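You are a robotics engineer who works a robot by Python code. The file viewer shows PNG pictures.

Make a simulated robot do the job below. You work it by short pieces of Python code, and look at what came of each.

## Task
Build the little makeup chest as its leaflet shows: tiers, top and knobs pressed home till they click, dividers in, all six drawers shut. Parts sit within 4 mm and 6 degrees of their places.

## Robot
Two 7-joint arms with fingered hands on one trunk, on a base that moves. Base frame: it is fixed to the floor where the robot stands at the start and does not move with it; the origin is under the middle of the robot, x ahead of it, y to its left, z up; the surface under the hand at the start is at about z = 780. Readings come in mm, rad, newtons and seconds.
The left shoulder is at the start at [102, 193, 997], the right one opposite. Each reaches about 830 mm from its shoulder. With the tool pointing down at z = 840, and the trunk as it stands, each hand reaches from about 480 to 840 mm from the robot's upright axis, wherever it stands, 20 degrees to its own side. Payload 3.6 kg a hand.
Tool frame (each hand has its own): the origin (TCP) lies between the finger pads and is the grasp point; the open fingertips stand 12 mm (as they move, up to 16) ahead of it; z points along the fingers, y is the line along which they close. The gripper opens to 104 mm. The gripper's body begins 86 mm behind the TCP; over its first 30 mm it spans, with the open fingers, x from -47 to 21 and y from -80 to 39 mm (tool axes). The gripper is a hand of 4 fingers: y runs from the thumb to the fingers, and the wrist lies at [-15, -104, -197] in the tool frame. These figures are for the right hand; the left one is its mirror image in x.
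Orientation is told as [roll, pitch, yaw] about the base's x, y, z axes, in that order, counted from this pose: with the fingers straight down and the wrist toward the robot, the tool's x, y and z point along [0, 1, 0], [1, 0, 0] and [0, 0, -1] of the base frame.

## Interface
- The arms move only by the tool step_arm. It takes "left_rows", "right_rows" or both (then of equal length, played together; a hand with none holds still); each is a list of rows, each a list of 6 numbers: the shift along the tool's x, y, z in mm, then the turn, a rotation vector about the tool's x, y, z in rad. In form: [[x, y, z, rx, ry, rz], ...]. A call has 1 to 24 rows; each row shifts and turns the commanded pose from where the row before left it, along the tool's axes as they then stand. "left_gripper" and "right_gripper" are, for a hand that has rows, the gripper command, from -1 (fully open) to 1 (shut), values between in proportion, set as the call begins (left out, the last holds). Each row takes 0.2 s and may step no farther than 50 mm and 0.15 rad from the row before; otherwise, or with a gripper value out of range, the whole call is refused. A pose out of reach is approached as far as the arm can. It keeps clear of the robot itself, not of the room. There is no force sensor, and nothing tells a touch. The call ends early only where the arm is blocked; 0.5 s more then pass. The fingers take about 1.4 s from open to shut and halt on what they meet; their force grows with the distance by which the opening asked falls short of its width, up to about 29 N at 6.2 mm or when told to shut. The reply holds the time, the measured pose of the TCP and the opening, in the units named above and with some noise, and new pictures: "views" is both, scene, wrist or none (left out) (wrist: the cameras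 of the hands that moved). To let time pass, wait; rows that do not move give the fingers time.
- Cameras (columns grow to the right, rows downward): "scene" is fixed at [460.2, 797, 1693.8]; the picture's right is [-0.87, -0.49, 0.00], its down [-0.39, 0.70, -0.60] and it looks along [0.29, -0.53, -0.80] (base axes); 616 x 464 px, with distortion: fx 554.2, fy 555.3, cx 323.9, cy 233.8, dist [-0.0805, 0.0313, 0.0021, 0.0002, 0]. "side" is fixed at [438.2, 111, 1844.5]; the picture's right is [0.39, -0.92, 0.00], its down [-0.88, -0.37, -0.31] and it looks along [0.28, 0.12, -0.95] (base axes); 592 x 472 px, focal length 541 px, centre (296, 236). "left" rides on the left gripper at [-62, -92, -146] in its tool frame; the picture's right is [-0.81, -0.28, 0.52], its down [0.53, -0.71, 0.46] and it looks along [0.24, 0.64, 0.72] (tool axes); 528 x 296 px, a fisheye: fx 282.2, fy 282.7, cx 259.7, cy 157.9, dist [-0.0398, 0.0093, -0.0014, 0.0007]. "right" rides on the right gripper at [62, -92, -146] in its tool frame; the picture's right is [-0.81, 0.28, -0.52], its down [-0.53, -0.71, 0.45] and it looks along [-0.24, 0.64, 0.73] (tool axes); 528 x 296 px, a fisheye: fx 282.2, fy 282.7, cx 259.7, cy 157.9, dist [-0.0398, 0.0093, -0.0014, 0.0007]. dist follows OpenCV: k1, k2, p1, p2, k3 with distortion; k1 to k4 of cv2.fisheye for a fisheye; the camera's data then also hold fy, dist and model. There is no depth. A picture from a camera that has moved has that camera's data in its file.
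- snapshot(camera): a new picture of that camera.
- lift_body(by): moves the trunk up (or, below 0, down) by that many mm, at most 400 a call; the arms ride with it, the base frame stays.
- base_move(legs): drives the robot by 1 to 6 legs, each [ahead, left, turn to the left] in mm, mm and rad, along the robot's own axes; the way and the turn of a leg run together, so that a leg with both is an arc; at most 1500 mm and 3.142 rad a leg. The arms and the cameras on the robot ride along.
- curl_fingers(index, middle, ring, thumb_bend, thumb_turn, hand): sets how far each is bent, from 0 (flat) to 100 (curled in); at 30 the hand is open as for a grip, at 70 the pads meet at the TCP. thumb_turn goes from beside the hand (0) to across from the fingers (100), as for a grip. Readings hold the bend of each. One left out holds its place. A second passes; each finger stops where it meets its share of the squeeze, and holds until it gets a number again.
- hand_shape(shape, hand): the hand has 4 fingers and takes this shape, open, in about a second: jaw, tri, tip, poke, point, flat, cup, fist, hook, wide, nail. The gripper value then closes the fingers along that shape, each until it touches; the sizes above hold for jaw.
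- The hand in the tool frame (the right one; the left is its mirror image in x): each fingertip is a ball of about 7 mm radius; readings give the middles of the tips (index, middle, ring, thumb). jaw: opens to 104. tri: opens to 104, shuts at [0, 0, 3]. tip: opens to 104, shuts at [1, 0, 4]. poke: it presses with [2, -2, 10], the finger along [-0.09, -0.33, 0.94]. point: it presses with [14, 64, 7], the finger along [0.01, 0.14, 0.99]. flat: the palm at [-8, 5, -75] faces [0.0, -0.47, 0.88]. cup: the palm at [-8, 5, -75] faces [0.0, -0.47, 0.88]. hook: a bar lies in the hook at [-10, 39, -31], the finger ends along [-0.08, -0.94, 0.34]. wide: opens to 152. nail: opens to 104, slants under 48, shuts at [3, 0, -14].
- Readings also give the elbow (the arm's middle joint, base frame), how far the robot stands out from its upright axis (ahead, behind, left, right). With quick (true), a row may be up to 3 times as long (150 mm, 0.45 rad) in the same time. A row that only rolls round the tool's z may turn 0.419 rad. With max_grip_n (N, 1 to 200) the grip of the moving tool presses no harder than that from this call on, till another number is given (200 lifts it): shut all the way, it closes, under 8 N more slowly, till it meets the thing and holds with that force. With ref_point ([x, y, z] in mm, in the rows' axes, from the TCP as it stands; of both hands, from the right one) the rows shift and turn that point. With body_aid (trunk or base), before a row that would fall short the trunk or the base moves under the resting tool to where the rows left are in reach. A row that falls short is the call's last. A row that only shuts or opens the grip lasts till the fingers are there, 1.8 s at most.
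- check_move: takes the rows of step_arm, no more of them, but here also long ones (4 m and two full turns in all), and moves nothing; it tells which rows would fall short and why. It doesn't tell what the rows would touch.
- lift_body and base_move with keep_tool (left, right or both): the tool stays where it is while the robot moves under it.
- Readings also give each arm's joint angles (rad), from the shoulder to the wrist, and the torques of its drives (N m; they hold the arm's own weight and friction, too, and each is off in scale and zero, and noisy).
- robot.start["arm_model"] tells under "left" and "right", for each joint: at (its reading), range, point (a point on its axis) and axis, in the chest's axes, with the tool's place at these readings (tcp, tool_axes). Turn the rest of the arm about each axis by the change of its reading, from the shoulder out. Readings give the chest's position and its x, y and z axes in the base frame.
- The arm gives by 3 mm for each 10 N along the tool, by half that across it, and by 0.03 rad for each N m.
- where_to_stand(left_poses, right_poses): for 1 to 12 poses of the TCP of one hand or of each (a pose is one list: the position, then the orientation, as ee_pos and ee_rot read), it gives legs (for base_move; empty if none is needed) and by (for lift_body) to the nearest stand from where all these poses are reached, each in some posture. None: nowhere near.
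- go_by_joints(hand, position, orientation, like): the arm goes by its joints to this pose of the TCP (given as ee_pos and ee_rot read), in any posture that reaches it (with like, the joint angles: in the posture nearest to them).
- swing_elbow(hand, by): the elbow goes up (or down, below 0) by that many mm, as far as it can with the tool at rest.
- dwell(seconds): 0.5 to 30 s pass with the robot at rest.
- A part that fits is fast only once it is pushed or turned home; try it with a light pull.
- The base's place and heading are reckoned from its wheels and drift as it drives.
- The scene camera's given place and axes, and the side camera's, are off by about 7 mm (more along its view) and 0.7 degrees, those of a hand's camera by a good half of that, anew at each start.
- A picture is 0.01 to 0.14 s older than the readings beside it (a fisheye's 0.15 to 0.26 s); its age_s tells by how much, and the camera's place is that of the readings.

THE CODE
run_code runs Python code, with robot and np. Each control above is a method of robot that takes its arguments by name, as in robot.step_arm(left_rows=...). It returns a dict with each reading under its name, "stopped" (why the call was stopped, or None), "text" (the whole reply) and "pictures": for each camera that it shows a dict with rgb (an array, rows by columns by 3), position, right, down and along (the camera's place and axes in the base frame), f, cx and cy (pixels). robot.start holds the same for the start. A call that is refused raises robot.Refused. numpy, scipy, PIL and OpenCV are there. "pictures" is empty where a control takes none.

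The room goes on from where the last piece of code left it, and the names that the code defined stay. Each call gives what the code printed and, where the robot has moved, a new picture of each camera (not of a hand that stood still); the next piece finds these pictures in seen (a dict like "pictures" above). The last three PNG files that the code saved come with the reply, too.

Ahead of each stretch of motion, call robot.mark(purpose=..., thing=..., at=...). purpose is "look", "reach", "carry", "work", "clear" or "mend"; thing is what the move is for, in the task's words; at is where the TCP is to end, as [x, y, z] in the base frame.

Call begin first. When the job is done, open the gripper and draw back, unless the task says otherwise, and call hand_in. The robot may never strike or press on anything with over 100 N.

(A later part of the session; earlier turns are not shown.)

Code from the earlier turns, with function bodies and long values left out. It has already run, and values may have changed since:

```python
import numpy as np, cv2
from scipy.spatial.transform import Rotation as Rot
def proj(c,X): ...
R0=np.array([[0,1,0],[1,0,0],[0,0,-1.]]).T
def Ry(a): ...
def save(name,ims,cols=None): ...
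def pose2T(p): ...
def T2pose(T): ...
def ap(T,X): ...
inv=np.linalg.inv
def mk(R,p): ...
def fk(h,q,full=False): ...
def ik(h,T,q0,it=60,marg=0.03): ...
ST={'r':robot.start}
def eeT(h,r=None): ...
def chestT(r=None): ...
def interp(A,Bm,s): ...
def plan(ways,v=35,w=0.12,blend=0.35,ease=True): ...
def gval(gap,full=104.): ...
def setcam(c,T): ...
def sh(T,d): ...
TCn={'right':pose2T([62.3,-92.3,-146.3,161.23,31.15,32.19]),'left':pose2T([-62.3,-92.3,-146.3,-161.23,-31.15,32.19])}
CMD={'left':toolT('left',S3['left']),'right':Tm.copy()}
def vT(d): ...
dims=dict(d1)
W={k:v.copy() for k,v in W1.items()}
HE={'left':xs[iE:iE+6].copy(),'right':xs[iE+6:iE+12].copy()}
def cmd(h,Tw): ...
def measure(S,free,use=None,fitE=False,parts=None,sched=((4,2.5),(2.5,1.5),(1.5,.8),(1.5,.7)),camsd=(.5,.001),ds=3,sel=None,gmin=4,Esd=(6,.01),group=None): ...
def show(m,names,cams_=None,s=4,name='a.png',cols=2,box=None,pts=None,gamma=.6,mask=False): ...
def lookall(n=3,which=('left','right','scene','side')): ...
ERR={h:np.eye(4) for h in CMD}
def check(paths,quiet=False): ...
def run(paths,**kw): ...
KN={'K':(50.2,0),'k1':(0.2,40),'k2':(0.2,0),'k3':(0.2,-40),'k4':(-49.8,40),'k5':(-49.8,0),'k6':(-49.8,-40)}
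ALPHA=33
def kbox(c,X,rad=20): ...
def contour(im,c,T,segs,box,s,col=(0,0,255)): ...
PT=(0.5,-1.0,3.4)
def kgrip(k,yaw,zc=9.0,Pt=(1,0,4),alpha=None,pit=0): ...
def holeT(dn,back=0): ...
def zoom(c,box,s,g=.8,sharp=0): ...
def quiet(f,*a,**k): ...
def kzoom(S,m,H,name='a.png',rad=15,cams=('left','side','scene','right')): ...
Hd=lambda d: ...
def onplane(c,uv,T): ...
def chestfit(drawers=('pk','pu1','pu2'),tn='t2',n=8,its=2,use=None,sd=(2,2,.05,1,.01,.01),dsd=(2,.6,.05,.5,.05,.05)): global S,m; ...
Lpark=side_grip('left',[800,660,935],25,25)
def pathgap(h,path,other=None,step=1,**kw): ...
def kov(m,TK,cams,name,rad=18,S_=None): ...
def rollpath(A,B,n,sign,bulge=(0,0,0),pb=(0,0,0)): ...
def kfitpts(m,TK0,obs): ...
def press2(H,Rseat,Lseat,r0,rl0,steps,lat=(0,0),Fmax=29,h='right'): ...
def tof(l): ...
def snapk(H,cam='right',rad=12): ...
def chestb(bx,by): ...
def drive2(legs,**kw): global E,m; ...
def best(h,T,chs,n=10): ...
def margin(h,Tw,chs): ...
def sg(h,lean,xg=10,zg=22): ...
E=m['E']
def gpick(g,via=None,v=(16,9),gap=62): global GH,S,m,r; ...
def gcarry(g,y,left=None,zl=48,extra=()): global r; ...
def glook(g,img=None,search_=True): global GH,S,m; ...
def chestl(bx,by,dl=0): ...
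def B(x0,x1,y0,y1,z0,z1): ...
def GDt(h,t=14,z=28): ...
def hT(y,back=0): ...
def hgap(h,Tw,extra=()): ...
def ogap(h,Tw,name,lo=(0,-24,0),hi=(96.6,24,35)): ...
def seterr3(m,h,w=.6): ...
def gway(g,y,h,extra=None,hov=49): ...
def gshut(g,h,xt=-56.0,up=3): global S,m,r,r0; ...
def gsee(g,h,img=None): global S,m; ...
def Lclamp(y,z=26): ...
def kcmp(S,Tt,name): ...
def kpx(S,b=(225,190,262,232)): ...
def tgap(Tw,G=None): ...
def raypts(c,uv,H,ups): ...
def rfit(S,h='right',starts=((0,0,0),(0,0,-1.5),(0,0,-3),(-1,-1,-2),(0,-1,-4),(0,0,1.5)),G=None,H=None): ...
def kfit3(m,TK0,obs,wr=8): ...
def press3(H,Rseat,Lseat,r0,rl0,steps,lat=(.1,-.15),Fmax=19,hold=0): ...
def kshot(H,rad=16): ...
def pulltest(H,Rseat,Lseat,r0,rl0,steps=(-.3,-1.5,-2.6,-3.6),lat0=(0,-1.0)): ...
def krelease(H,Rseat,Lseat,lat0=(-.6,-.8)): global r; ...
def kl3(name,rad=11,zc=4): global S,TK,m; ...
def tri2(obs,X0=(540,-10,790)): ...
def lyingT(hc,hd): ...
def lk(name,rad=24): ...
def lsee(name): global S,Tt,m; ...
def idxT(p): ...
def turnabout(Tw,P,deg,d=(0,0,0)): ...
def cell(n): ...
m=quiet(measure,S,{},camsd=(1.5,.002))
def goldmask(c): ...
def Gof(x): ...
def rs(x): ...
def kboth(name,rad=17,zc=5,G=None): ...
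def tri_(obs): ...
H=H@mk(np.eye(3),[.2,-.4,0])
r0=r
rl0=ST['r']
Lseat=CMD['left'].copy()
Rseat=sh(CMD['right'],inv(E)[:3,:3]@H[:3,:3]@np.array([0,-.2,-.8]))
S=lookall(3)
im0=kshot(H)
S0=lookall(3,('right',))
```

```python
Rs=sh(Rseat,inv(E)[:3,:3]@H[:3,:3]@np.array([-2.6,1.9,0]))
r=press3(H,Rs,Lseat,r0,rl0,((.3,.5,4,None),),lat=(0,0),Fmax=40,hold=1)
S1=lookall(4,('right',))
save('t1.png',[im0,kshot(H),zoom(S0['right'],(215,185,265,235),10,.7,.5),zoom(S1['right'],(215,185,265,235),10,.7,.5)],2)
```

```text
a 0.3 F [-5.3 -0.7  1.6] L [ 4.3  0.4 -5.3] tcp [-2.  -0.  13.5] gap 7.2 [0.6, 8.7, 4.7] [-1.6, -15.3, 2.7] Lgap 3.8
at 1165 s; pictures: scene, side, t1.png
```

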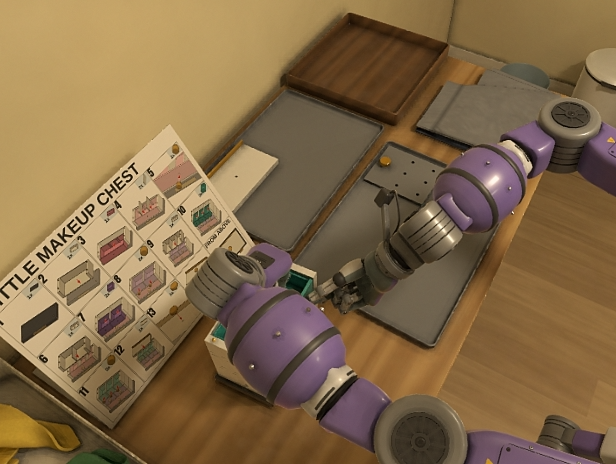

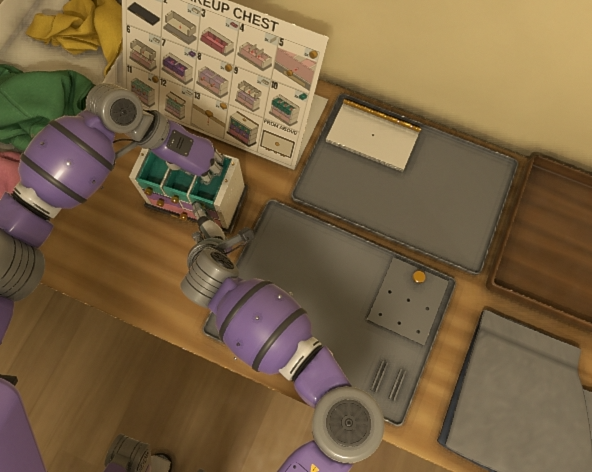

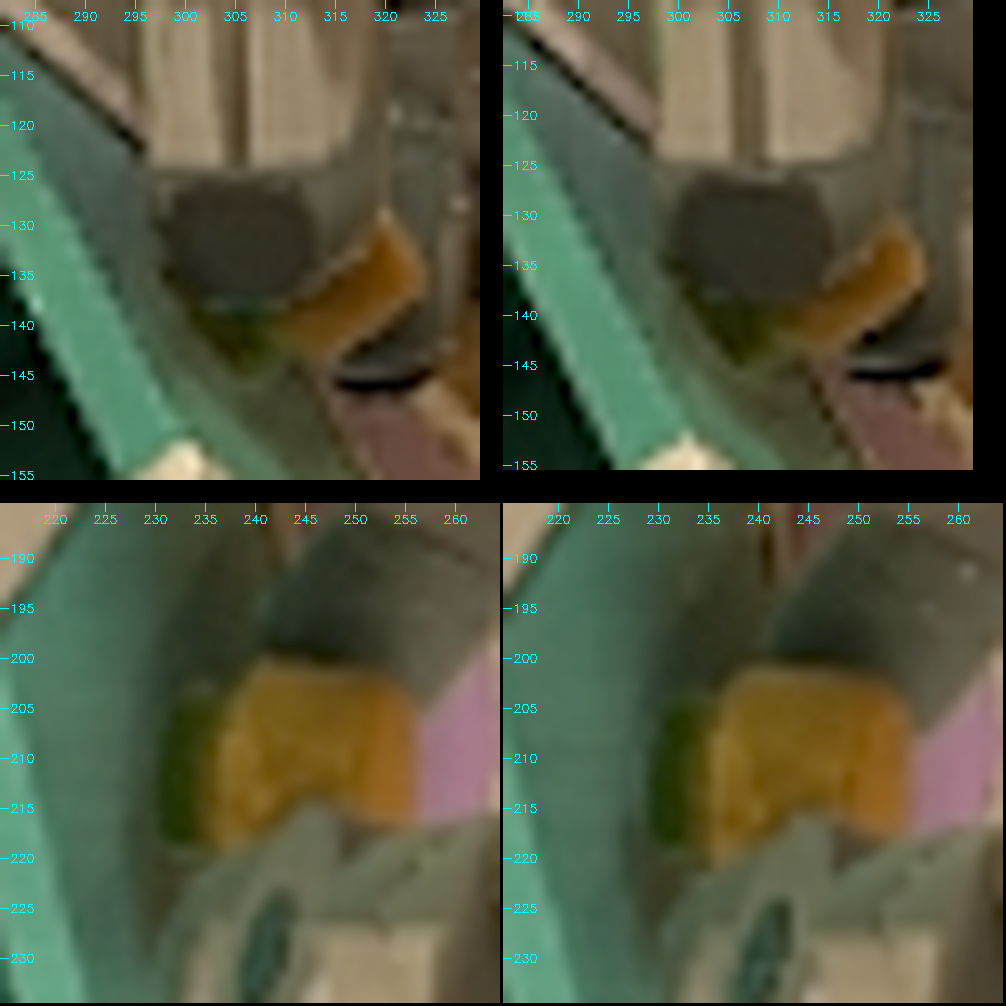

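```python
Rs=sh(Rseat,inv(E)[:3,:3]@H[:3,:3]@np.array([-2.6,1.9,-2.0]))
robot.mark(purpose='clear',thing='small knob of the right green drawer',at=sh(E@Rs,H[:3,2]*28)[:3,3].round().tolist())
r=run({'right':[Rs],'left':[sh(Lseat,[0,0,-1])]},show=False)
r=run({'right':[Rs]*3,'left':[Lseat]*3},grip={'right':gval(28),'left':gval(24)},max_grip_n=200,show=False)
print(r['right_fingertips'],r['left_fingertips'])
p=plan({'right':[sh(Rs,inv(E)[:3,:3]@H[:3,:3]@np.array([0,-4,28]))],'left':[sh(Lseat,[0,0,48])]},v=9)
r=run(p,hold=2,show=False)
S=lookall(8); print(T2pose(Lpark),T2pose(E@CMD['left']))
print({k:np.round(v,1).tolist() for k,v in W.items()}); print(dims)
```

```text
[[0.6, 21.1, 4.1], [-8.0, -4.3, -54.9], [-26.1, -5.0, -61.6], [-1.1, -23.7, 2.9]] [[-6.3, 18.1, 3.9], [10.1, 18.3, 3.6], [28.6, 17.4, -0.3], [1.0, -19.3, 3.5]]
[800. 660. 935.  25. -25. 180.] [ 764.22  437.14  964.48    4.11   -6.74 -179.88]
{'base': [758.6, 463.7, 798.8, 4.5, 0.0, 0.0], 't1': [758.6, 463.7, 798.8, 4.3, 0.0, 0.0], 't3': [759.1, 463.7, 886.0, 4.3, 0.0, 0.0], 'top': [1036.0, 170.2, 785.0, -1.0, 0.0, 0.0], 'pk': [707.7, 459.4, 802.9, 4.3, 0.1, 0.0], 'pu1': [712.6, 420.1, 846.3, 4.3, 0.0, 0.0], 'pu2': [704.3, 498.1, 846.4, 4.4, -0.0, -0.0], 'g1': [708.6, 460.0, 890.1, 4.5, 0.0, 0.1], 'g2': [705.3, 513.1, 890.1, 3.8, 0.0, 0.0], 'g3': [713.6, 406.2, 890.5, 3.9, 0.0, 0.0], 'dv1': [752.4, 487.1, 805.9, 5.4, 0.5, -0.1], 'dv2': [757.4, 434.7, 806.0, 5.4, 0.5, -0.1], 'hold': [721.8, -21.8, 792.3, -2.1, 0.0, 0.0], 't2': [759.0, 463.7, 842.2, 4.3, 0.0, 0.0]}
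{'bD': np.float64(111.42951356268905), 'bW': np.float64(191.02395266947167), 'bH': 16.3, 'tH': 43.6, 'tW': np.float64(180.27140405136524), 'tD': np.float64(100.34703086652274), 'ts': np.float64(12.00487715844113), 'tf': 3.0, 'tb': np.float64(3.445712030272362), 'tp': np.float64(26.452551716421095), 'oH': np.float64(12.588134625707958), 'rT': np.float64(5.211338046599122), 'rH': np.float64(23.922353498745426), 'pkW': np.float64(154.07755245149173), 'pkF': np.float64(153.6069138418742), 'puW': np.float64(74.49286741704897), 'puF': np.float64(73.79137371525877), 'grW': np.float64(48.14657947994951), 'grF': np.float64(47.65863088681319), 'dL': np.float64(96.64866246381408), 'dH': np.float64(33.12988058924198), 'dHf': np.float64(37.04720847368489), 'dt': np.float64(3.1009531896995752), 'dtf': np.float64(5.14008702447647), 'dfl': np.float64(3.0), 'vL': np.float64(85.52262707969345), 'vT': 3.4, 'vH': np.float64(27.45507218599182), 'hD': np.float64(140.2601665493371), 'hW': np.float64(120.20016852830659), 'hH': np.float64(8.111261290550164), 'zt': np.float64(784.8791650323043), 'zt2': np.float64(785.0304913514594), 'ry': 26.0, 'rg': 5.8, 'rw': 2.4, 'rd': 3.8, 'rh': 29.5}
at 1169 s; pictures: scene, right, left, side
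```

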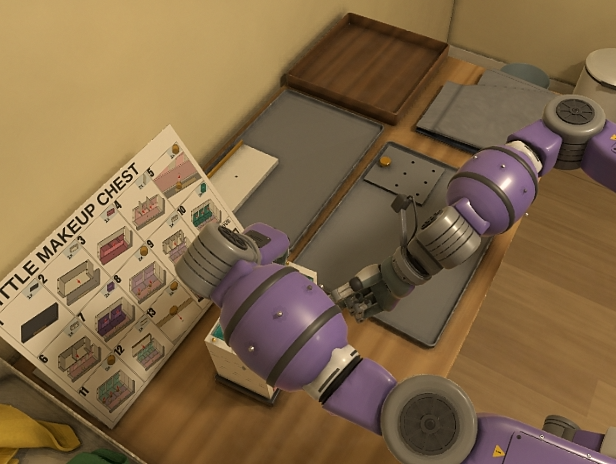

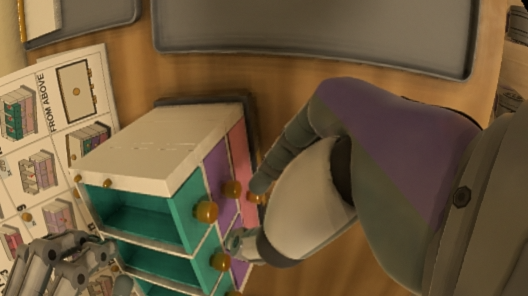

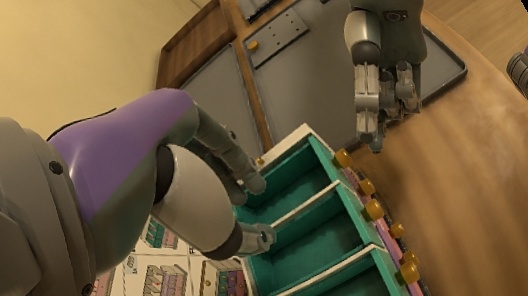

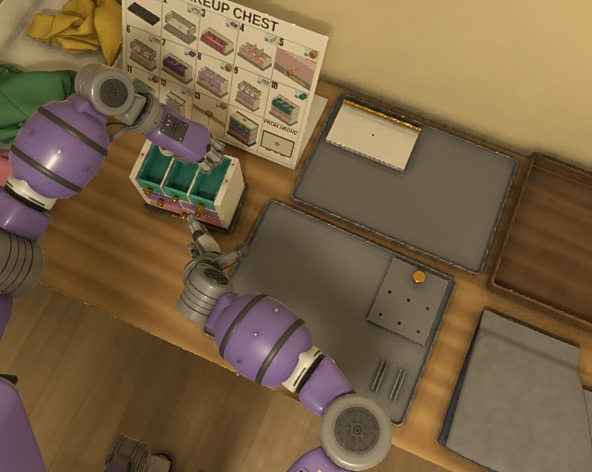

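```python
Wbak={k:np.array(v) for k,v in W.items()}
chestfit(('pk','pu1','pu2','g1','g2','g3'),'t3',its=1)
print(W['t3'])
show(m,['t3','t2','t1','pk','pu1','pu2','g1','g2','g3'],s=4,name='t1.png',cols=2,cams_=['left','right'])
```

```text
n 5701 med 0.247
t3 [758.93 463.65 886.06   4.33   0.02   0.03] d [-0.13 -0.05  0.02 -0.   -0.   -0.  ] sd [0.16 0.14 0.05 0.04 0.01 0.01]
cams {'left': [1.2, 0.26, 1.18, 0.1, 0.01, -0.14], 'right': [-0.38, -0.75, 1.42, -0.08, -0.04, -0.12], 'scene': [0.0, -0.02, 0.04, 0.0, 0.0, -0.0], 'side': [-0.03, -0.02, -0.07, 0.0, -0.01, 0.02]} E [ 0. -0.  0.]
n 5800 med 0.23
t3 [758.9  463.67 886.1    4.4    0.02   0.02] d [-0.03  0.01  0.04  0.07 -0.   -0.  ] sd [0.16 0.13 0.05 0.05 0.01 0.01]
pk [707.72 459.23 802.94   4.46   0.09   0.02] d [ 0.18 -0.12 -0.    0.13  0.01 -0.  ] sd [0.2  0.5  0.05 0.15 0.05 0.05]
pu1 [713.19 420.24 846.36   4.09   0.02   0.03] d [ 0.71  0.2   0.   -0.25 -0.   -0.  ] sd [0.4  0.53 0.05 0.44 0.05 0.05]
pu2 [704.7  498.3  846.41   4.49  -0.02  -0.04] d [ 0.53  0.21  0.    0.1   0.   -0.  ] sd [0.25 0.55 0.05 0.34 0.05 0.05]
g1 [709.32 460.19 890.09   4.55   0.04   0.04] d [ 0.83  0.25 -0.03  0.1   0.01 -0.01] sd [0.19 0.22 0.05 0.2  0.05 0.05]
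g2 [704.67 512.15 890.12   3.96   0.02   0.04] d [-0.49 -0.93  0.    0.12 -0.    0.  ] sd [0.21 0.25 0.05 0.32 0.05 0.05]
g3 [713.2  407.19 890.48   4.62  -0.     0.04] d [-0.24  1.09  0.    0.7  -0.01  0.01] sd [0.19 0.2  0.05 0.21 0.05 0.05]
cams {'left': [0.93, 0.29, 0.65, 0.08, 0.04, -0.13], 'right': [-0.49, -0.69, 1.53, -0.08, -0.04, -0.1], 'scene': [0.03, -0.02, 0.05, 0.0, 0.0, -0.01], 'side': [0.0, -0.0, 0.06, 0.0, -0.0, 0.02]} E [0. 0. 0.]
pk rel [-50.94  -0.61   4.04   0.13   0.07   0.  ] back bottom [45.66 -0.39  3.92] back top [45.7  -0.39 36.92]
pu1 rel [-48.89 -39.8    4.06  -0.32   0.     0.  ] back bottom [ 47.71 -40.33   4.06] back top [ 47.71 -40.34  37.06]
pu2 rel [-51.37  38.68   4.08   0.09  -0.04  -0.07] back bottom [45.23 38.82  4.14] back top [45.21 38.86 37.14]
g1 rel [-49.7    0.34   3.98   0.15   0.02   0.02] back bottom [46.9   0.59  3.94] back top [46.92  0.58 36.94]
g2 rel [-50.35  52.51   3.99  -0.45  -0.     0.02] back bottom [46.25 51.76  3.99] back top [46.25 51.75 36.99]
g3 rel [-49.9  -52.8    4.38   0.22  -0.02   0.01] back bottom [ 46.7  -52.42   4.42] back top [ 46.69 -52.43  37.42]
[758.9  463.67 886.1    4.4    0.02   0.02]
at 1169 s; pictures: t1.png
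```

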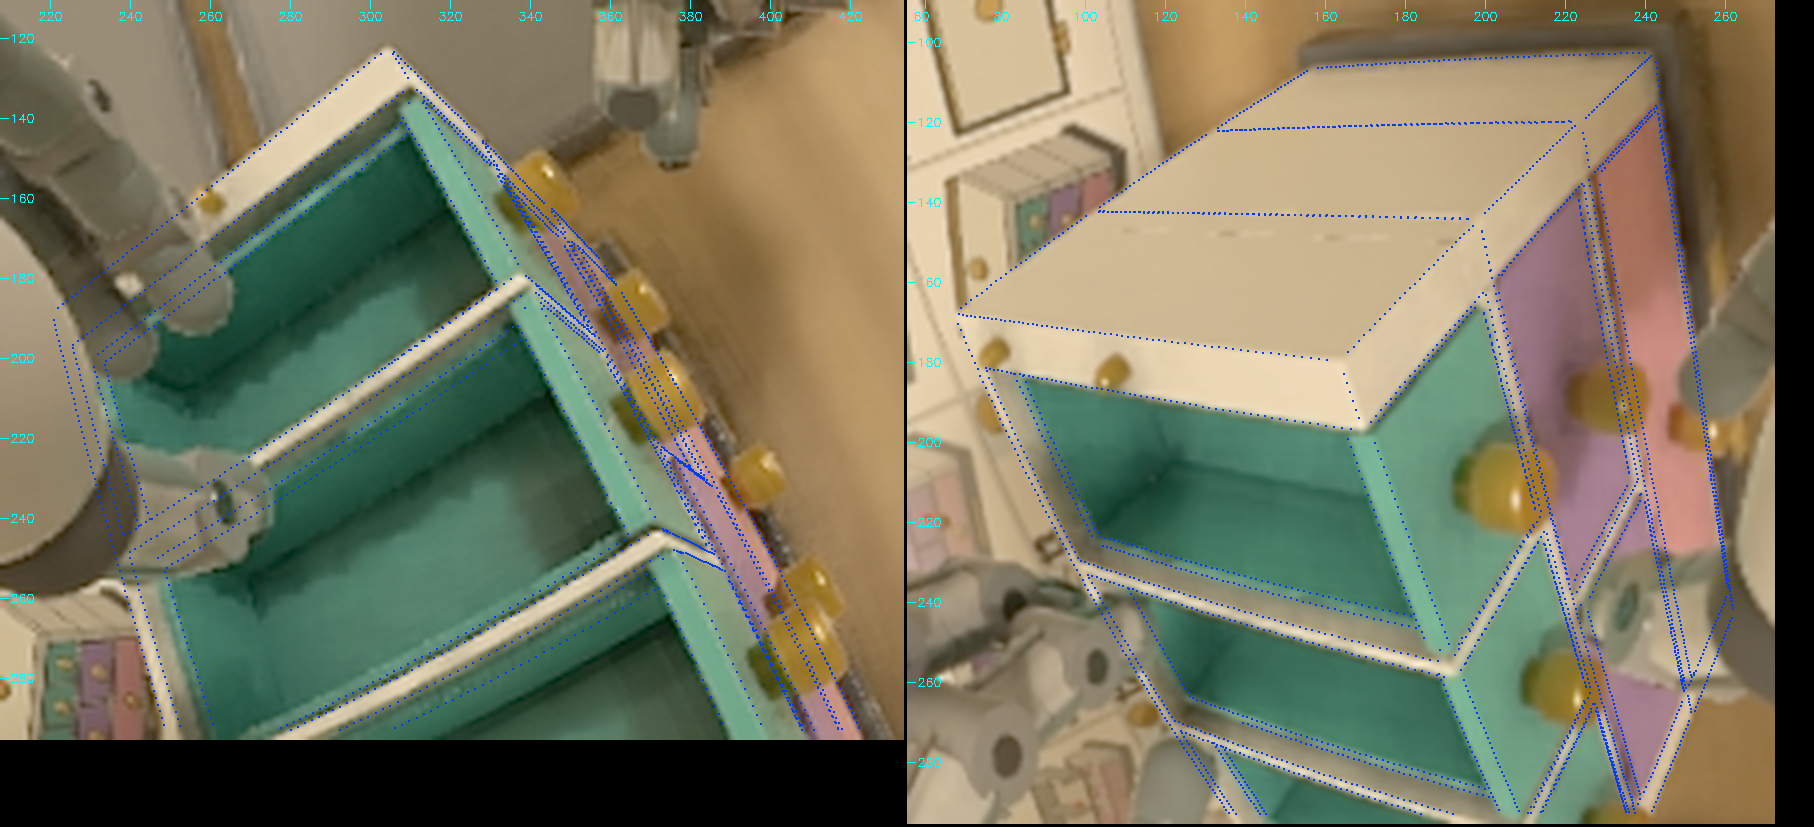

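```python
m3=m; S3=S
mt=measure(S,{'top':[3,3,.05,2,.01,.01]},camsd=(1,.0015)); W['top']=mt['W']['top']
TT=pose2T(W['top'])
ims=[]
for k in('side','scene'):
    c=mt['cams'][k]; b=kbox(c,ap(TT,[0,0,10]),135); s_=int(900/(b[2]-b[0])); ims.append(zoom(S[k],b,s_,.8,.5))
save('t2.png',ims,2)
T3=pose2T(W['t3'])@mk(np.eye(3),[0,0,43.6+5])
print(onplane(m['cams']['right'],[107.6,181.8],T3),onplane(m['cams']['right'],[78,177],T3),onplane(m['cams']['left'],[260,160],T3))
show(mt,['top'],s=5,name='a.png',cols=2,cams_=['side','scene'])
```

```text
n 5819 med 0.227
top [1036.02  170.12  785.03   -0.96   -0.     -0.  ] d [ 0.02 -0.03 -0.01  0.03 -0.   -0.  ] sd [0.18 0.2  0.05 0.13 0.01 0.01]
cams {'left': [0.94, 0.24, 0.8, 0.08, 0.04, -0.13], 'right': [-0.48, -0.68, 1.53, -0.08, -0.04, -0.1], 'scene': [0.03, -0.02, 0.04, 0.0, 0.0, -0.01], 'side': [0.0, 0.0, 0.04, 0.0, -0.0, 0.02]} E [0. 0. 0.]
[ -5.28 -86.97   0.  ] [ 29.85 -86.96   0.  ] [ -1.65 -83.04   0.  ]
at 1169 s; pictures: t2.png, a.png
```

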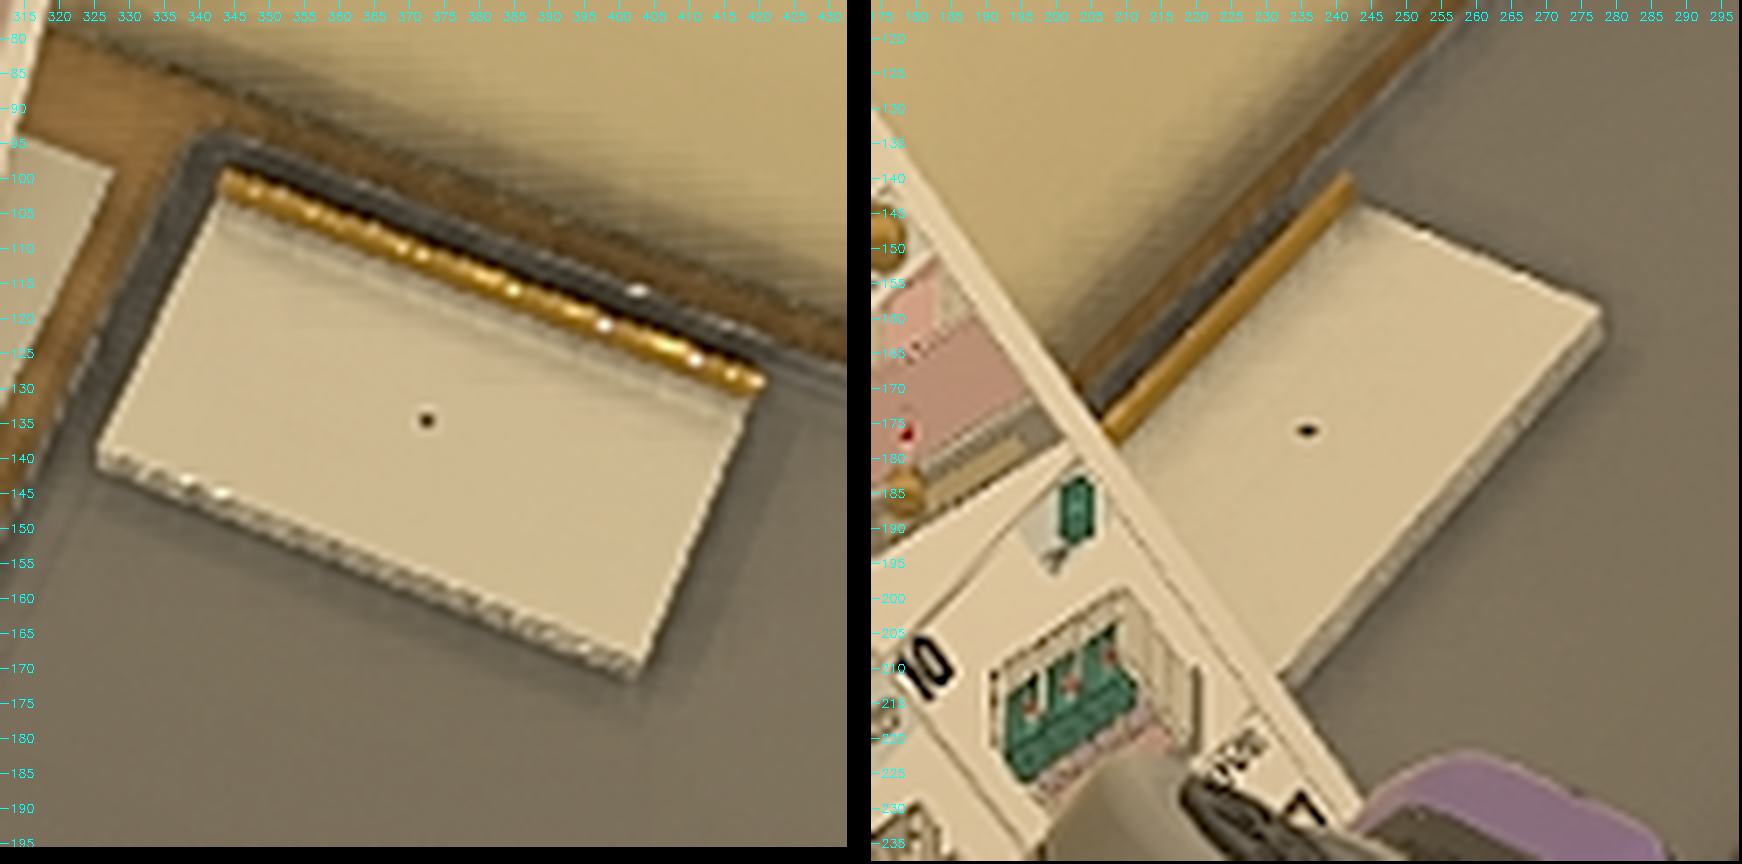

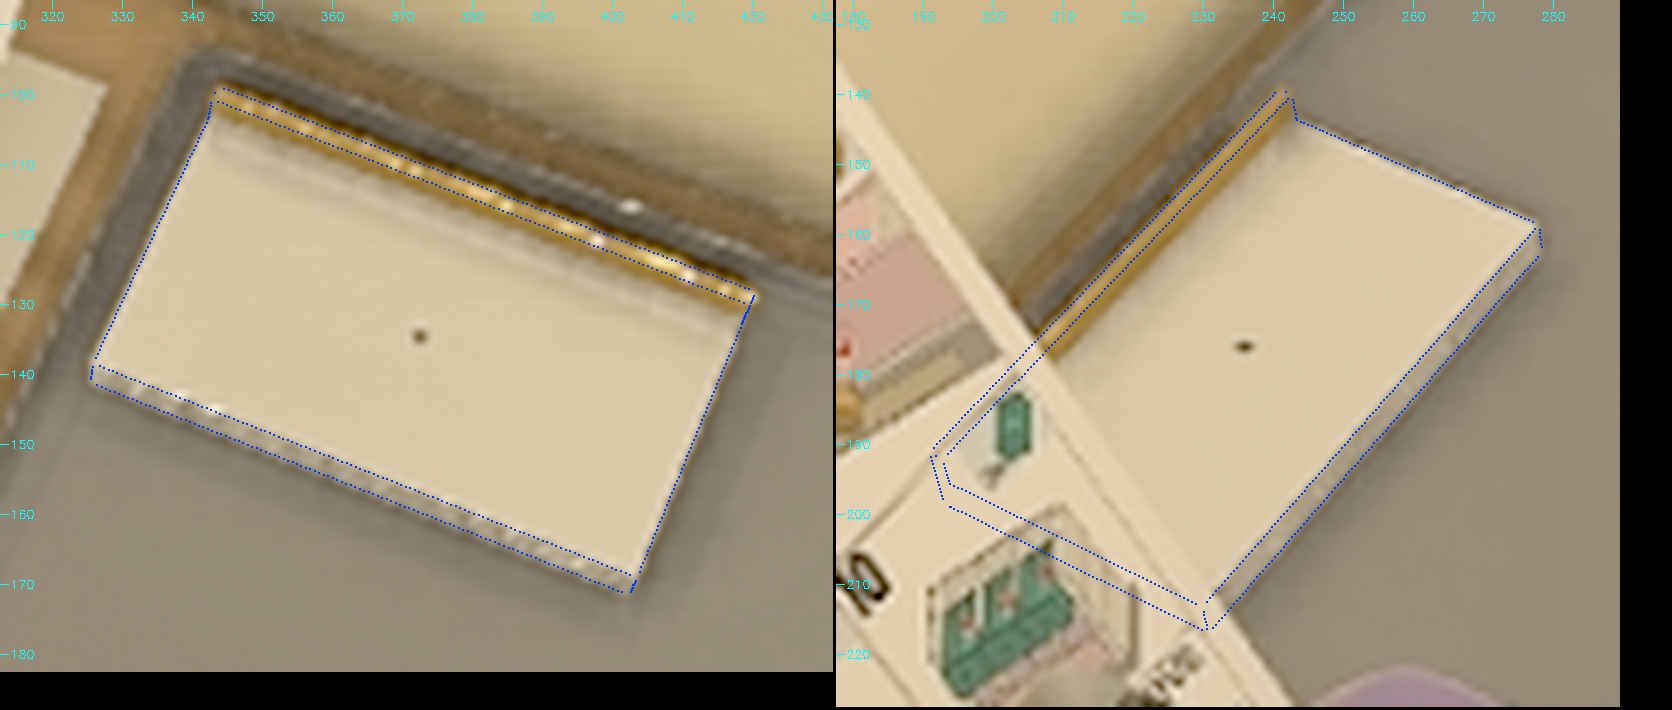

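```python
cs=mt['cams']['side']; cc=mt['cams']['scene']
for z in(790,793):
    Z=mk(np.eye(3),[0,0,z]); print(z,[ap(inv(TT),ap(Z,onplane(cs,uv,Z))).round(1).tolist() for uv in((402.5,116),(370,103.3),(415,121))],[ap(inv(TT),ap(Z,onplane(cc,uv,Z))).round(1).tolist() for uv in((240,136),(225,152))])
Z=mk(np.eye(3),[0,0,783]); print('wall',[onplane(cs,uv,Z).round(1).tolist() for uv in((340,85.5),(380,100),(425,118))],[onplane(cc,uv,Z).round(1).tolist() for uv in((238,131),(215,156))])
print('base',ST['r'].get('base_pos'),[k for k in ST['r'] if 'base' in k or 'chest' in k or 'body' in k]); print(chestT().round(2)); print(T2pose(E))
def topgrip(Ttop,z=3,tilt=0,dy=0): return Ttop@mk(Ry(np.radians(-tilt))@R0,[0,dy,z+4])
Tpick=topgrip(TT,7); Tplace=topgrip(pose2T(W['t3'])@mk(np.eye(3),[0,0,43.6]),7)
TKp=kgrip('K',0,10,PT,pit=.5); print(KN['K'],ALPHA,T2pose(TKp))
ch=chestT()
for dx,dy,dz in((150,0,0),(200,0,0),(230,0,0),(255,0,0),(200,0,-60),(200,0,-100),(160,0,-100),(230,0,-50),(200,50,-50)):
    chs=sh(ch,[dx,dy,dz]); print(dx,dy,dz,margin('right',Tpick,chs),margin('right',Tplace,chs),margin('right',TKp,chs))
```

```text
790 [[74.3, -43.6, 5.0], [75.1, 34.3, 5.0], [73.8, -73.4, 5.0]] [[71.6, -112.7, 5.0], [70.5, -52.9, 5.0]]
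793 [[72.5, -43.7, 8.0], [73.2, 34.0, 8.0], [71.9, -73.4, 8.0]] [[69.4, -110.4, 8.0], [68.3, -50.7, 8.0]]
wall [[1132.9, 283.2, 0.0], [1132.9, 185.9, 0.0], [1128.9, 77.2, 0.0]] [[1124.8, 38.7, -0.0], [1123.2, 132.4, 0.0]]
base None ['chest position', 'chest axes']
[[   0.84   -0.01    0.54  138.2 ]
 [   0.01    1.      0.    331.8 ]
 [  -0.54    0.      0.84 1107.7 ]
 [   0.      0.      0.      1.  ]]
[-2.42  1.87  0.   -0.36  0.    0.  ]
(50.2, 0) 33 [ 772.98  -25.94  804.84   89.68  -33.   -179.4 ]
150 0 0 None (0.44, 2, [612, 155, 1157]) (1.03, 4, [381, -144, 988])
200 0 0 (0.63, 4, [652, 83, 1016]) (0.45, 2, [662, 152, 1156]) (0.84, 4, [390, -166, 1036])
230 0 0 (0.84, 2, [672, 33, 1029]) (0.43, 2, [682, 158, 1194]) (0.66, 5, [409, -173, 1085])
255 0 0 (0.92, 2, [685, 8, 1025]) (0.42, 2, [706, 161, 1197]) (0.66, 4, [410, -175, 1087])
200 0 -60 (0.73, 4, [657, 64, 1006]) (0.46, 2, [649, 151, 1143]) (0.77, 4, [389, -172, 1029])
200 0 -100 (0.74, 2, [658, 62, 1010]) (0.38, 1, [638, 152, 1130]) (0.75, 4, [383, -173, 994])
160 0 -100 None (0.4, 1, [600, 157, 1125]) (0.9, 4, [382, -160, 932])
230 0 -50 (0.86, 2, [674, 25, 1005]) (0.42, 6, [681, 152, 1146]) (0.68, 4, [392, -174, 1039])
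200 50 -50 (0.72, 4, [651, 90, 1016]) (0.49, 6, [650, 151, 1147]) (0.7, 5, [387, -122, 1021])
at 1169 s; pictures: none, as the robot has not moved
```

```python
m=m3; seterr3(m,'right'); seterr3(m,'left'); print(T2pose(ERR['right']),T2pose(ERR['left']))
H=holeT('pu2'); ft=np.array(ST['r']['right_fingertips']); IT=ft[0]
cur=E@CMD['right']@ERR['right']; print('now',ap(inv(H)@cur,ft).round(1).tolist())
Rn=Rot.from_rotvec(H[:3,1]*np.radians(5)).as_matrix()@cur[:3,:3]
for sgn in(1,-1):
    Rn=Rot.from_rotvec(sgn*H[:3,1]*np.radians(5)).as_matrix()@cur[:3,:3]; Tn=mk(Rn,ap(H,[0,0,24])-Rn@IT); t=ap(inv(H)@Tn,ft); print(sgn,t.round(1).tolist())
    if t[3,2]>t[0,2]+1: Tn1=Tn
ws=[sh(interp(cur,Tn1,.5),H[:3,2]*3),sh(Tn1,H[:3,2]*6),Tn1]
pr=plan({'right':[cmd('right',T) for T in ws]},v=[18,14,4],w=.1)['right']
# left hand candidates
ql=np.array(ST['r']['left_joint angles']); ch=chestT()
def camL(T): return setcam(S['left'],T@TCn['left']@vT(HE['left']))
pts=ap(pose2T(W['t3']),[[-50,90,44],[50,90,44],[-50,-90,44],[50,-90,44],[-70,39,-22]])
for pose in([585,650,950,25,-25,180],[560,640,960,10,-25,180],[560,630,960,0,-20,180],[540,620,970,0,-25,180],[540,620,970,-15,-25,180]):
    T=pose2T(pose); q,e=ik('left',inv(ch)@cmd('left',T),ql); el=ap(E@ch,fk('left',q,True)[1][3])
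    print(pose,round(e,3),q.round(1),'elbow',el.round(),'\n  before',proj(camL(T),pts).round().tolist(),'\n  after',proj(camL(sh(T,[215,0,0])),pts).round().tolist())
```

```text
[-1.62  0.6   1.96  0.36 -0.04  0.26] [-0.53  0.29  3.95 -0.05  0.17 -0.11]
now [[19.0, -97.8, 35.7], [54.8, -119.8, 75.7], [56.0, -112.9, 93.8], [61.6, -85.8, 34.6]]
1 [[-0.0, 0.0, 24.0], [39.1, -21.9, 60.7], [41.8, -15.1, 78.6], [42.3, 12.0, 19.2]]
-1 [[-0.0, 0.0, 24.0], [32.2, -21.9, 67.0], [31.7, -15.1, 85.1], [42.5, 12.0, 26.6]]
[585, 650, 950, 25, -25, 180] 0.0 [ 1.8  1.5 -1.1  2.   1.7 -1.  -0.8] elbow [ 217.  832. 1091.] 
  before [[209.0, 141.0], [178.0, 171.0], [212.0, 38.0], [185.0, 76.0], [261.0, 111.0]] 
  after [[362.0, 27.0], [270.0, 101.0], [308.0, -64.0], [256.0, -9.0], [402.0, 17.0]]
[560, 640, 960, 10, -25, 180] 0.0 [ 1.8  1.5 -1.   2.   1.9 -1.1 -1.1] elbow [ 208.  834. 1093.] 
  before [[199.0, 192.0], [174.0, 226.0], [190.0, 99.0], [169.0, 138.0], [244.0, 160.0]] 
  after [[318.0, 63.0], [250.0, 143.0], [264.0, -9.0], [225.0, 49.0], [355.0, 49.0]]
[560, 630, 960, 0, -20, 180] 0.0 [ 1.8  1.4 -1.   1.8  2.  -1.3 -1.3] elbow [ 241.  826. 1083.] 
  before [[188.0, 222.0], [160.0, 261.0], [172.0, 132.0], [151.0, 174.0], [230.0, 191.0]] 
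  after [[308.0, 80.0], [242.0, 165.0], [247.0, 21.0], [208.0, 80.0], [338.0, 71.0]]
[540, 620, 970, 0, -25, 180] 0.0 [ 1.8  1.5 -1.   2.   2.  -1.2 -1.3] elbow [ 210.  834. 1093.] 
  before [[200.0, 238.0], [177.0, 272.0], [182.0, 147.0], [164.0, 187.0], [240.0, 203.0]] 
  after [[304.0, 104.0], [247.0, 187.0], [245.0, 36.0], [212.0, 95.0], [337.0, 84.0]]
[540, 620, 970, -15, -25, 180] 0.0 [ 1.8  1.4 -0.9  1.8  2.2 -1.3 -1.5] elbow [ 234.  828. 1083.] 
  before [[203.0, 273.0], [184.0, 316.0], [173.0, 193.0], [160.0, 237.0], [239.0, 237.0]] 
  after [[286.0, 114.0], [243.0, 207.0], [221.0, 74.0], [197.0, 136.0], [314.0, 100.0]]
at 1169 s; pictures: none, as the robot has not moved
```

```python
pts=ap(pose2T(W['t3']),[[-50,90,44],[50,90,44],[-50,90,75],[50,90,85],[-50,0,60],[0,0,75],[-50,-90,50]])
chs=sh(ch,[215,0,0]); out=[]
import itertools
for x,y,z,yaw,pit in itertools.product((780,810,840),(630,660),(940,970,1000),(-20,-5,10,25),(-15,-30,-45)):
    T=pose2T([x,y,z,yaw,pit,180]); c=camL(T); uv=proj(c,pts)
    mg=np.minimum(np.minimum(uv[:,1]-10,285-uv[:,1]),np.maximum(uv[:,0]-280,80-uv[:,1])); mg=np.minimum(mg,515-uv[:,0])
    out.append((round(mg.min()),round(np.linalg.norm(np.array(c['position'])-pts[:2].mean(0))),[x,y,z,yaw,pit,180],uv.round().astype(int).tolist()))
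out.sort(key=lambda o:-o[0])
for o in out[:14]:
    T=pose2T(o[2]); q,e=ik('left',inv(chs)@cmd('left',T),ql); print(o,round(e,3),q.round(1),ap(E@chs,fk('left',q,True)[1][3]).round())
```

```text
(-1, 269, [840, 630, 1000, -5, -15, 180], [[372, 59], [307, 138], [356, 40], [279, 122], [313, 25], [277, 50], [283, 15]]) 0.0 [ 2.   1.  -1.   1.4  2.  -1.6 -1.3] [ 549.  781. 1088.]
(-7, 258, [810, 630, 1000, 10, -15, 180], [[384, 84], [301, 150], [369, 65], [273, 134], [333, 26], [291, 49], [309, 3]]) 0.0 [ 2.   1.2 -1.   1.7  1.9 -1.4 -1. ] [ 501.  809. 1089.]
(-11, 271, [840, 660, 970, -5, -15, 180], [[338, 29], [275, 108], [319, 9], [243, 89], [285, 3], [250, 28], [261, -1]]) 0.0 [ 1.9  1.1 -1.   1.3  2.  -1.6 -1.5] [ 538.  787. 1078.]
(-13, 290, [840, 660, 1000, -5, -15, 180], [[354, 47], [294, 121], [338, 29], [267, 104], [301, 18], [268, 42], [275, 10]]) 0.0 [ 2.   1.1 -1.   1.3  2.  -1.6 -1.4] [ 545.  784. 1090.]
(-14, 252, [840, 630, 1000, -5, -30, 180], [[364, 26], [314, 122], [339, 10], [277, 112], [301, 2], [271, 36], [276, -4]]) 0.001 [ 1.9  1.2 -1.   1.6  2.  -1.3 -1.4] [ 500.  808. 1080.]
(-15, 277, [810, 660, 1000, 10, -15, 180], [[370, 64], [294, 126], [354, 44], [267, 110], [324, 14], [285, 35], [303, -5]]) 0.001 [ 2.   1.2 -1.   1.6  2.  -1.4 -1.1] [ 493.  812. 1090.]
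(-16, 255, [780, 630, 1000, 25, -15, 180], [[384, 110], [293, 153], [369, 93], [264, 138], [351, 31], [303, 47], [336, -6]]) 0.0 [ 2.   1.4 -1.   1.9  1.8 -1.3 -0.7] [ 458.  825. 1097.]
(-16, 243, [810, 630, 1000, -5, -45, 180], [[334, 27], [306, 133], [300, 21], [264, 134], [275, 8], [254, 50], [258, 1]]) 0.0 [ 1.7  1.5 -0.9  1.9  2.1 -0.9 -1.6] [ 420.  833. 1093.]
(-16, 271, [840, 630, 1000, -20, -30, 180], [[331, 37], [300, 135], [306, 25], [264, 126], [272, 32], [249, 67], [249, 35]]) 0.0 [ 1.9  1.1 -0.9  1.4  2.1 -1.5 -1.7] [ 528.  794. 1075.]
(-16, 256, [840, 630, 1000, -20, -45, 180], [[316, 13], [305, 120], [285, 6], [264, 119], [264, 18], [248, 59], [248, 25]]) 0.0 [ 1.7  1.3 -0.8  1.6  2.2 -1.3 -1.9] [ 479.  816. 1068.]
(-17, 274, [840, 660, 1000, -5, -30, 180], [[345, 16], [300, 105], [321, 2], [265, 95], [290, -3], [262, 29], [268, -7]]) 0.001 [ 1.9  1.2 -0.9  1.5  2.  -1.4 -1.5] [ 494.  811. 1081.]
(-18, 258, [810, 630, 1000, -5, -30, 180], [[348, 54], [298, 147], [322, 41], [262, 140], [289, 25], [259, 60], [266, 15]]) 0.0 [ 1.8  1.3 -0.9  1.7  2.  -1.3 -1.4] [ 472.  820. 1084.]
(-18, 285, [840, 630, 1000, -20, -15, 180], [[337, 63], [290, 148], [319, 46], [262, 133], [276, 47], [248, 75], [247, 46]]) 0.0 [ 2.   0.9 -1.   1.2  2.  -1.8 -1.6] [ 574.  762. 1091.]
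(-20, 261, [810, 630, 1000, -20, -45, 180], [[312, 44], [300, 149], [281, 40], [260, 151], [261, 43], [245, 84], [246, 44]]) 0.0 [ 1.7  1.4 -0.8  1.7  2.3 -1.2 -1.9] [ 448.  827. 1078.]
at 1169 s; pictures: none, as the robot has not moved
```

```python
Lpre=pose2T([590,630,1005,10,-12,180]); lc=E@CMD['left']@ERR['left']
mid=interp(lc,Lpre,.45); mid[2,3]=1005; mid[0,3]+=15
pl=plan({'left':[cmd('left',T) for T in(mid,Lpre)]},v=30,w=.1,blend=.5)['left']
pr2=[CMD['right']]*3+pr; n=max(len(pl),len(pr2)); pl+= [pl[-1]]*(n-len(pl)); pr2+=[pr2[-1]]*(n-len(pr2))
print(check({'left':pl,'right':pr2})); pathgap('right',pr2,pl,step=1,name='t3',lo=(-53,-96,-103)); pathgap('left',pl,pr2,step=3,name='t3',lo=(-53,-96,-103))
print([tgap(E@T@ERR['right']) for T in pr2])
```

```text
12 rows: every row is in reach
True
0 [674.0, 399.0, 907.0] chest (18, 20) arm (78, 20, 20) table 73 q [2.1, 0.5, -1.6, 1.8, 1.0, -1.0, -2.6]
1 [674.0, 399.0, 907.0] chest (18, 20) arm (85, 20, 20) table 73 q [2.1, 0.5, -1.6, 1.8, 1.0, -1.0, -2.6]
2 [674.0, 399.0, 907.0] chest (18, 20) arm (91, 18, 19) table 73 q [2.1, 0.5, -1.6, 1.8, 1.0, -1.0, -2.6]
3 [674.0, 409.0, 905.0] chest (18, 20) arm (94, 18, 19) table 71 q [2.1, 0.5, -1.6, 1.8, 1.0, -1.0, -2.6]
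4 [673.0, 426.0, 902.0] chest (17, 20) arm (95, 18, 19) table 67 q [2.1, 0.4, -1.6, 1.8, 1.0, -1.0, -2.5]
5 [672.0, 443.0, 899.0] chest (17, 20) arm (95, 17, 19) table 63 q [2.1, 0.4, -1.6, 1.7, 0.9, -1.0, -2.5]
6 [672.0, 458.0, 896.0] chest (16, 20) arm (95, 17, 19) table 60 q [2.0, 0.3, -1.7, 1.7, 0.9, -1.0, -2.5]
7 [671.0, 471.0, 893.0] chest (16, 20) arm (97, 17, 19) table 57 q [2.0, 0.3, -1.7, 1.7, 0.8, -1.0, -2.5]
8 [671.0, 484.0, 890.0] chest (15, 20) arm (102, 17, 19) table 54 q [2.0, 0.2, -1.7, 1.7, 0.8, -1.0, -2.4]
9 [671.0, 496.0, 888.0] chest (14, 20) arm (111, 17, 19) table 51 q [2.0, 0.2, -1.7, 1.6, 0.8, -1.0, -2.4]
10 [675.0, 497.0, 888.0] chest (11, 20) arm (118, 17, 19) table 51 q [2.0, 0.2, -1.7, 1.6, 0.8, -1.0, -2.4]
11 [676.0, 497.0, 888.0] chest (9, 20) arm (118, 17, 19) table 51 q [2.0, 0.2, -1.7, 1.6, 0.8, -1.0, -2.5]
0 [756.0, 448.0, 970.0] chest (16, 20) arm (78, 20, 20) table 169 q [2.1, 0.3, -1.2, 0.6, 1.8, -1.5, -1.2]
3 [711.0, 508.0, 999.0] chest (45, 20) arm (94, 19, 18) table 198 q [2.1, 0.6, -1.1, 1.1, 1.8, -1.5, -1.1]
6 [657.0, 566.0, 1009.0] chest (67, 20) arm (95, 19, 17) table 208 q [2.1, 0.9, -1.1, 1.4, 1.9, -1.5, -1.0]
9 [598.0, 622.0, 1009.0] chest (113, 19) arm (111, 19, 17) table 208 q [2.0, 1.2, -1.0, 1.6, 1.9, -1.5, -1.0]
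11 [590.0, 630.0, 1009.0] chest (121, 19) arm (118, 19, 17) table 208 q [2.0, 1.2, -1.0, 1.6, 2.0, -1.5, -1.0]
[26, 26, 26, 22, 19, 19, 25, 20, 12, 9, 6, 4]
at 1169 s; pictures: scene, side
```

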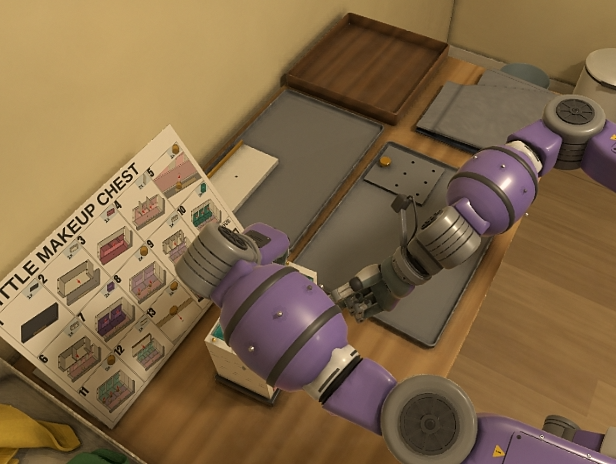

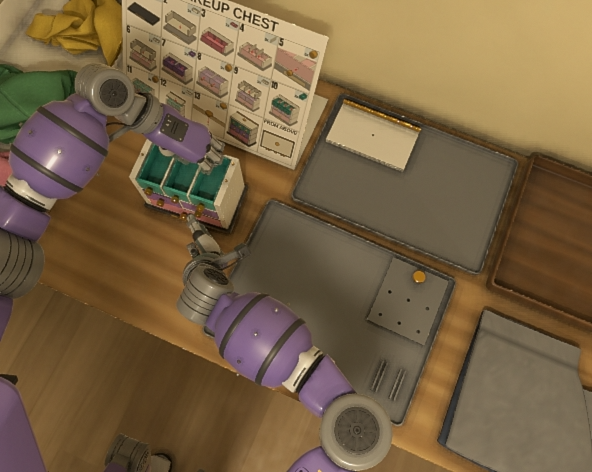

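```python
robot.mark(purpose='reach',thing='left purple drawer, to shut it fully',at=Tn1[:3,3].round().tolist())
r=run({'left':pl,'right':pr2},hold=2,show=False); r0=r
S=lookall(8); m=quiet(measure,S,{},camsd=(1.5,.002)); mr=rfit(S)
ft=np.array(r['right_fingertips'])
print('cam',ap(inv(H)@mr['tools']['right'],ft)[[0,3]].round(1).tolist(),'ee',ap(inv(H)@E@eeT('right'),ft)[[0,3]].round(1).tolist())
def idxshot(name):
    ims=[]
    for k in('right','left'):
        c=(mr if k=='right' else m)['cams'][k]; b=kbox(c,ap(H,[10,0,12]),42); s_=max(1,int(700/(b[2]-b[0]))); im=zoom(S[k],b,s_,.7,.5); contour(im,c,H,[(5,7.3,12.8,7.3)],b,s_); ims.append(im)
    save(name,ims,2)
idxshot('t1.png')
```

```text
cam [[0.0, -0.5, 25.0], [42.4, 11.7, 27.7]] ee [[0.8, 0.9, 25.4], [43.3, 13.0, 28.0]]
at 1172 s; pictures: scene, right, left, side, t1.png
```

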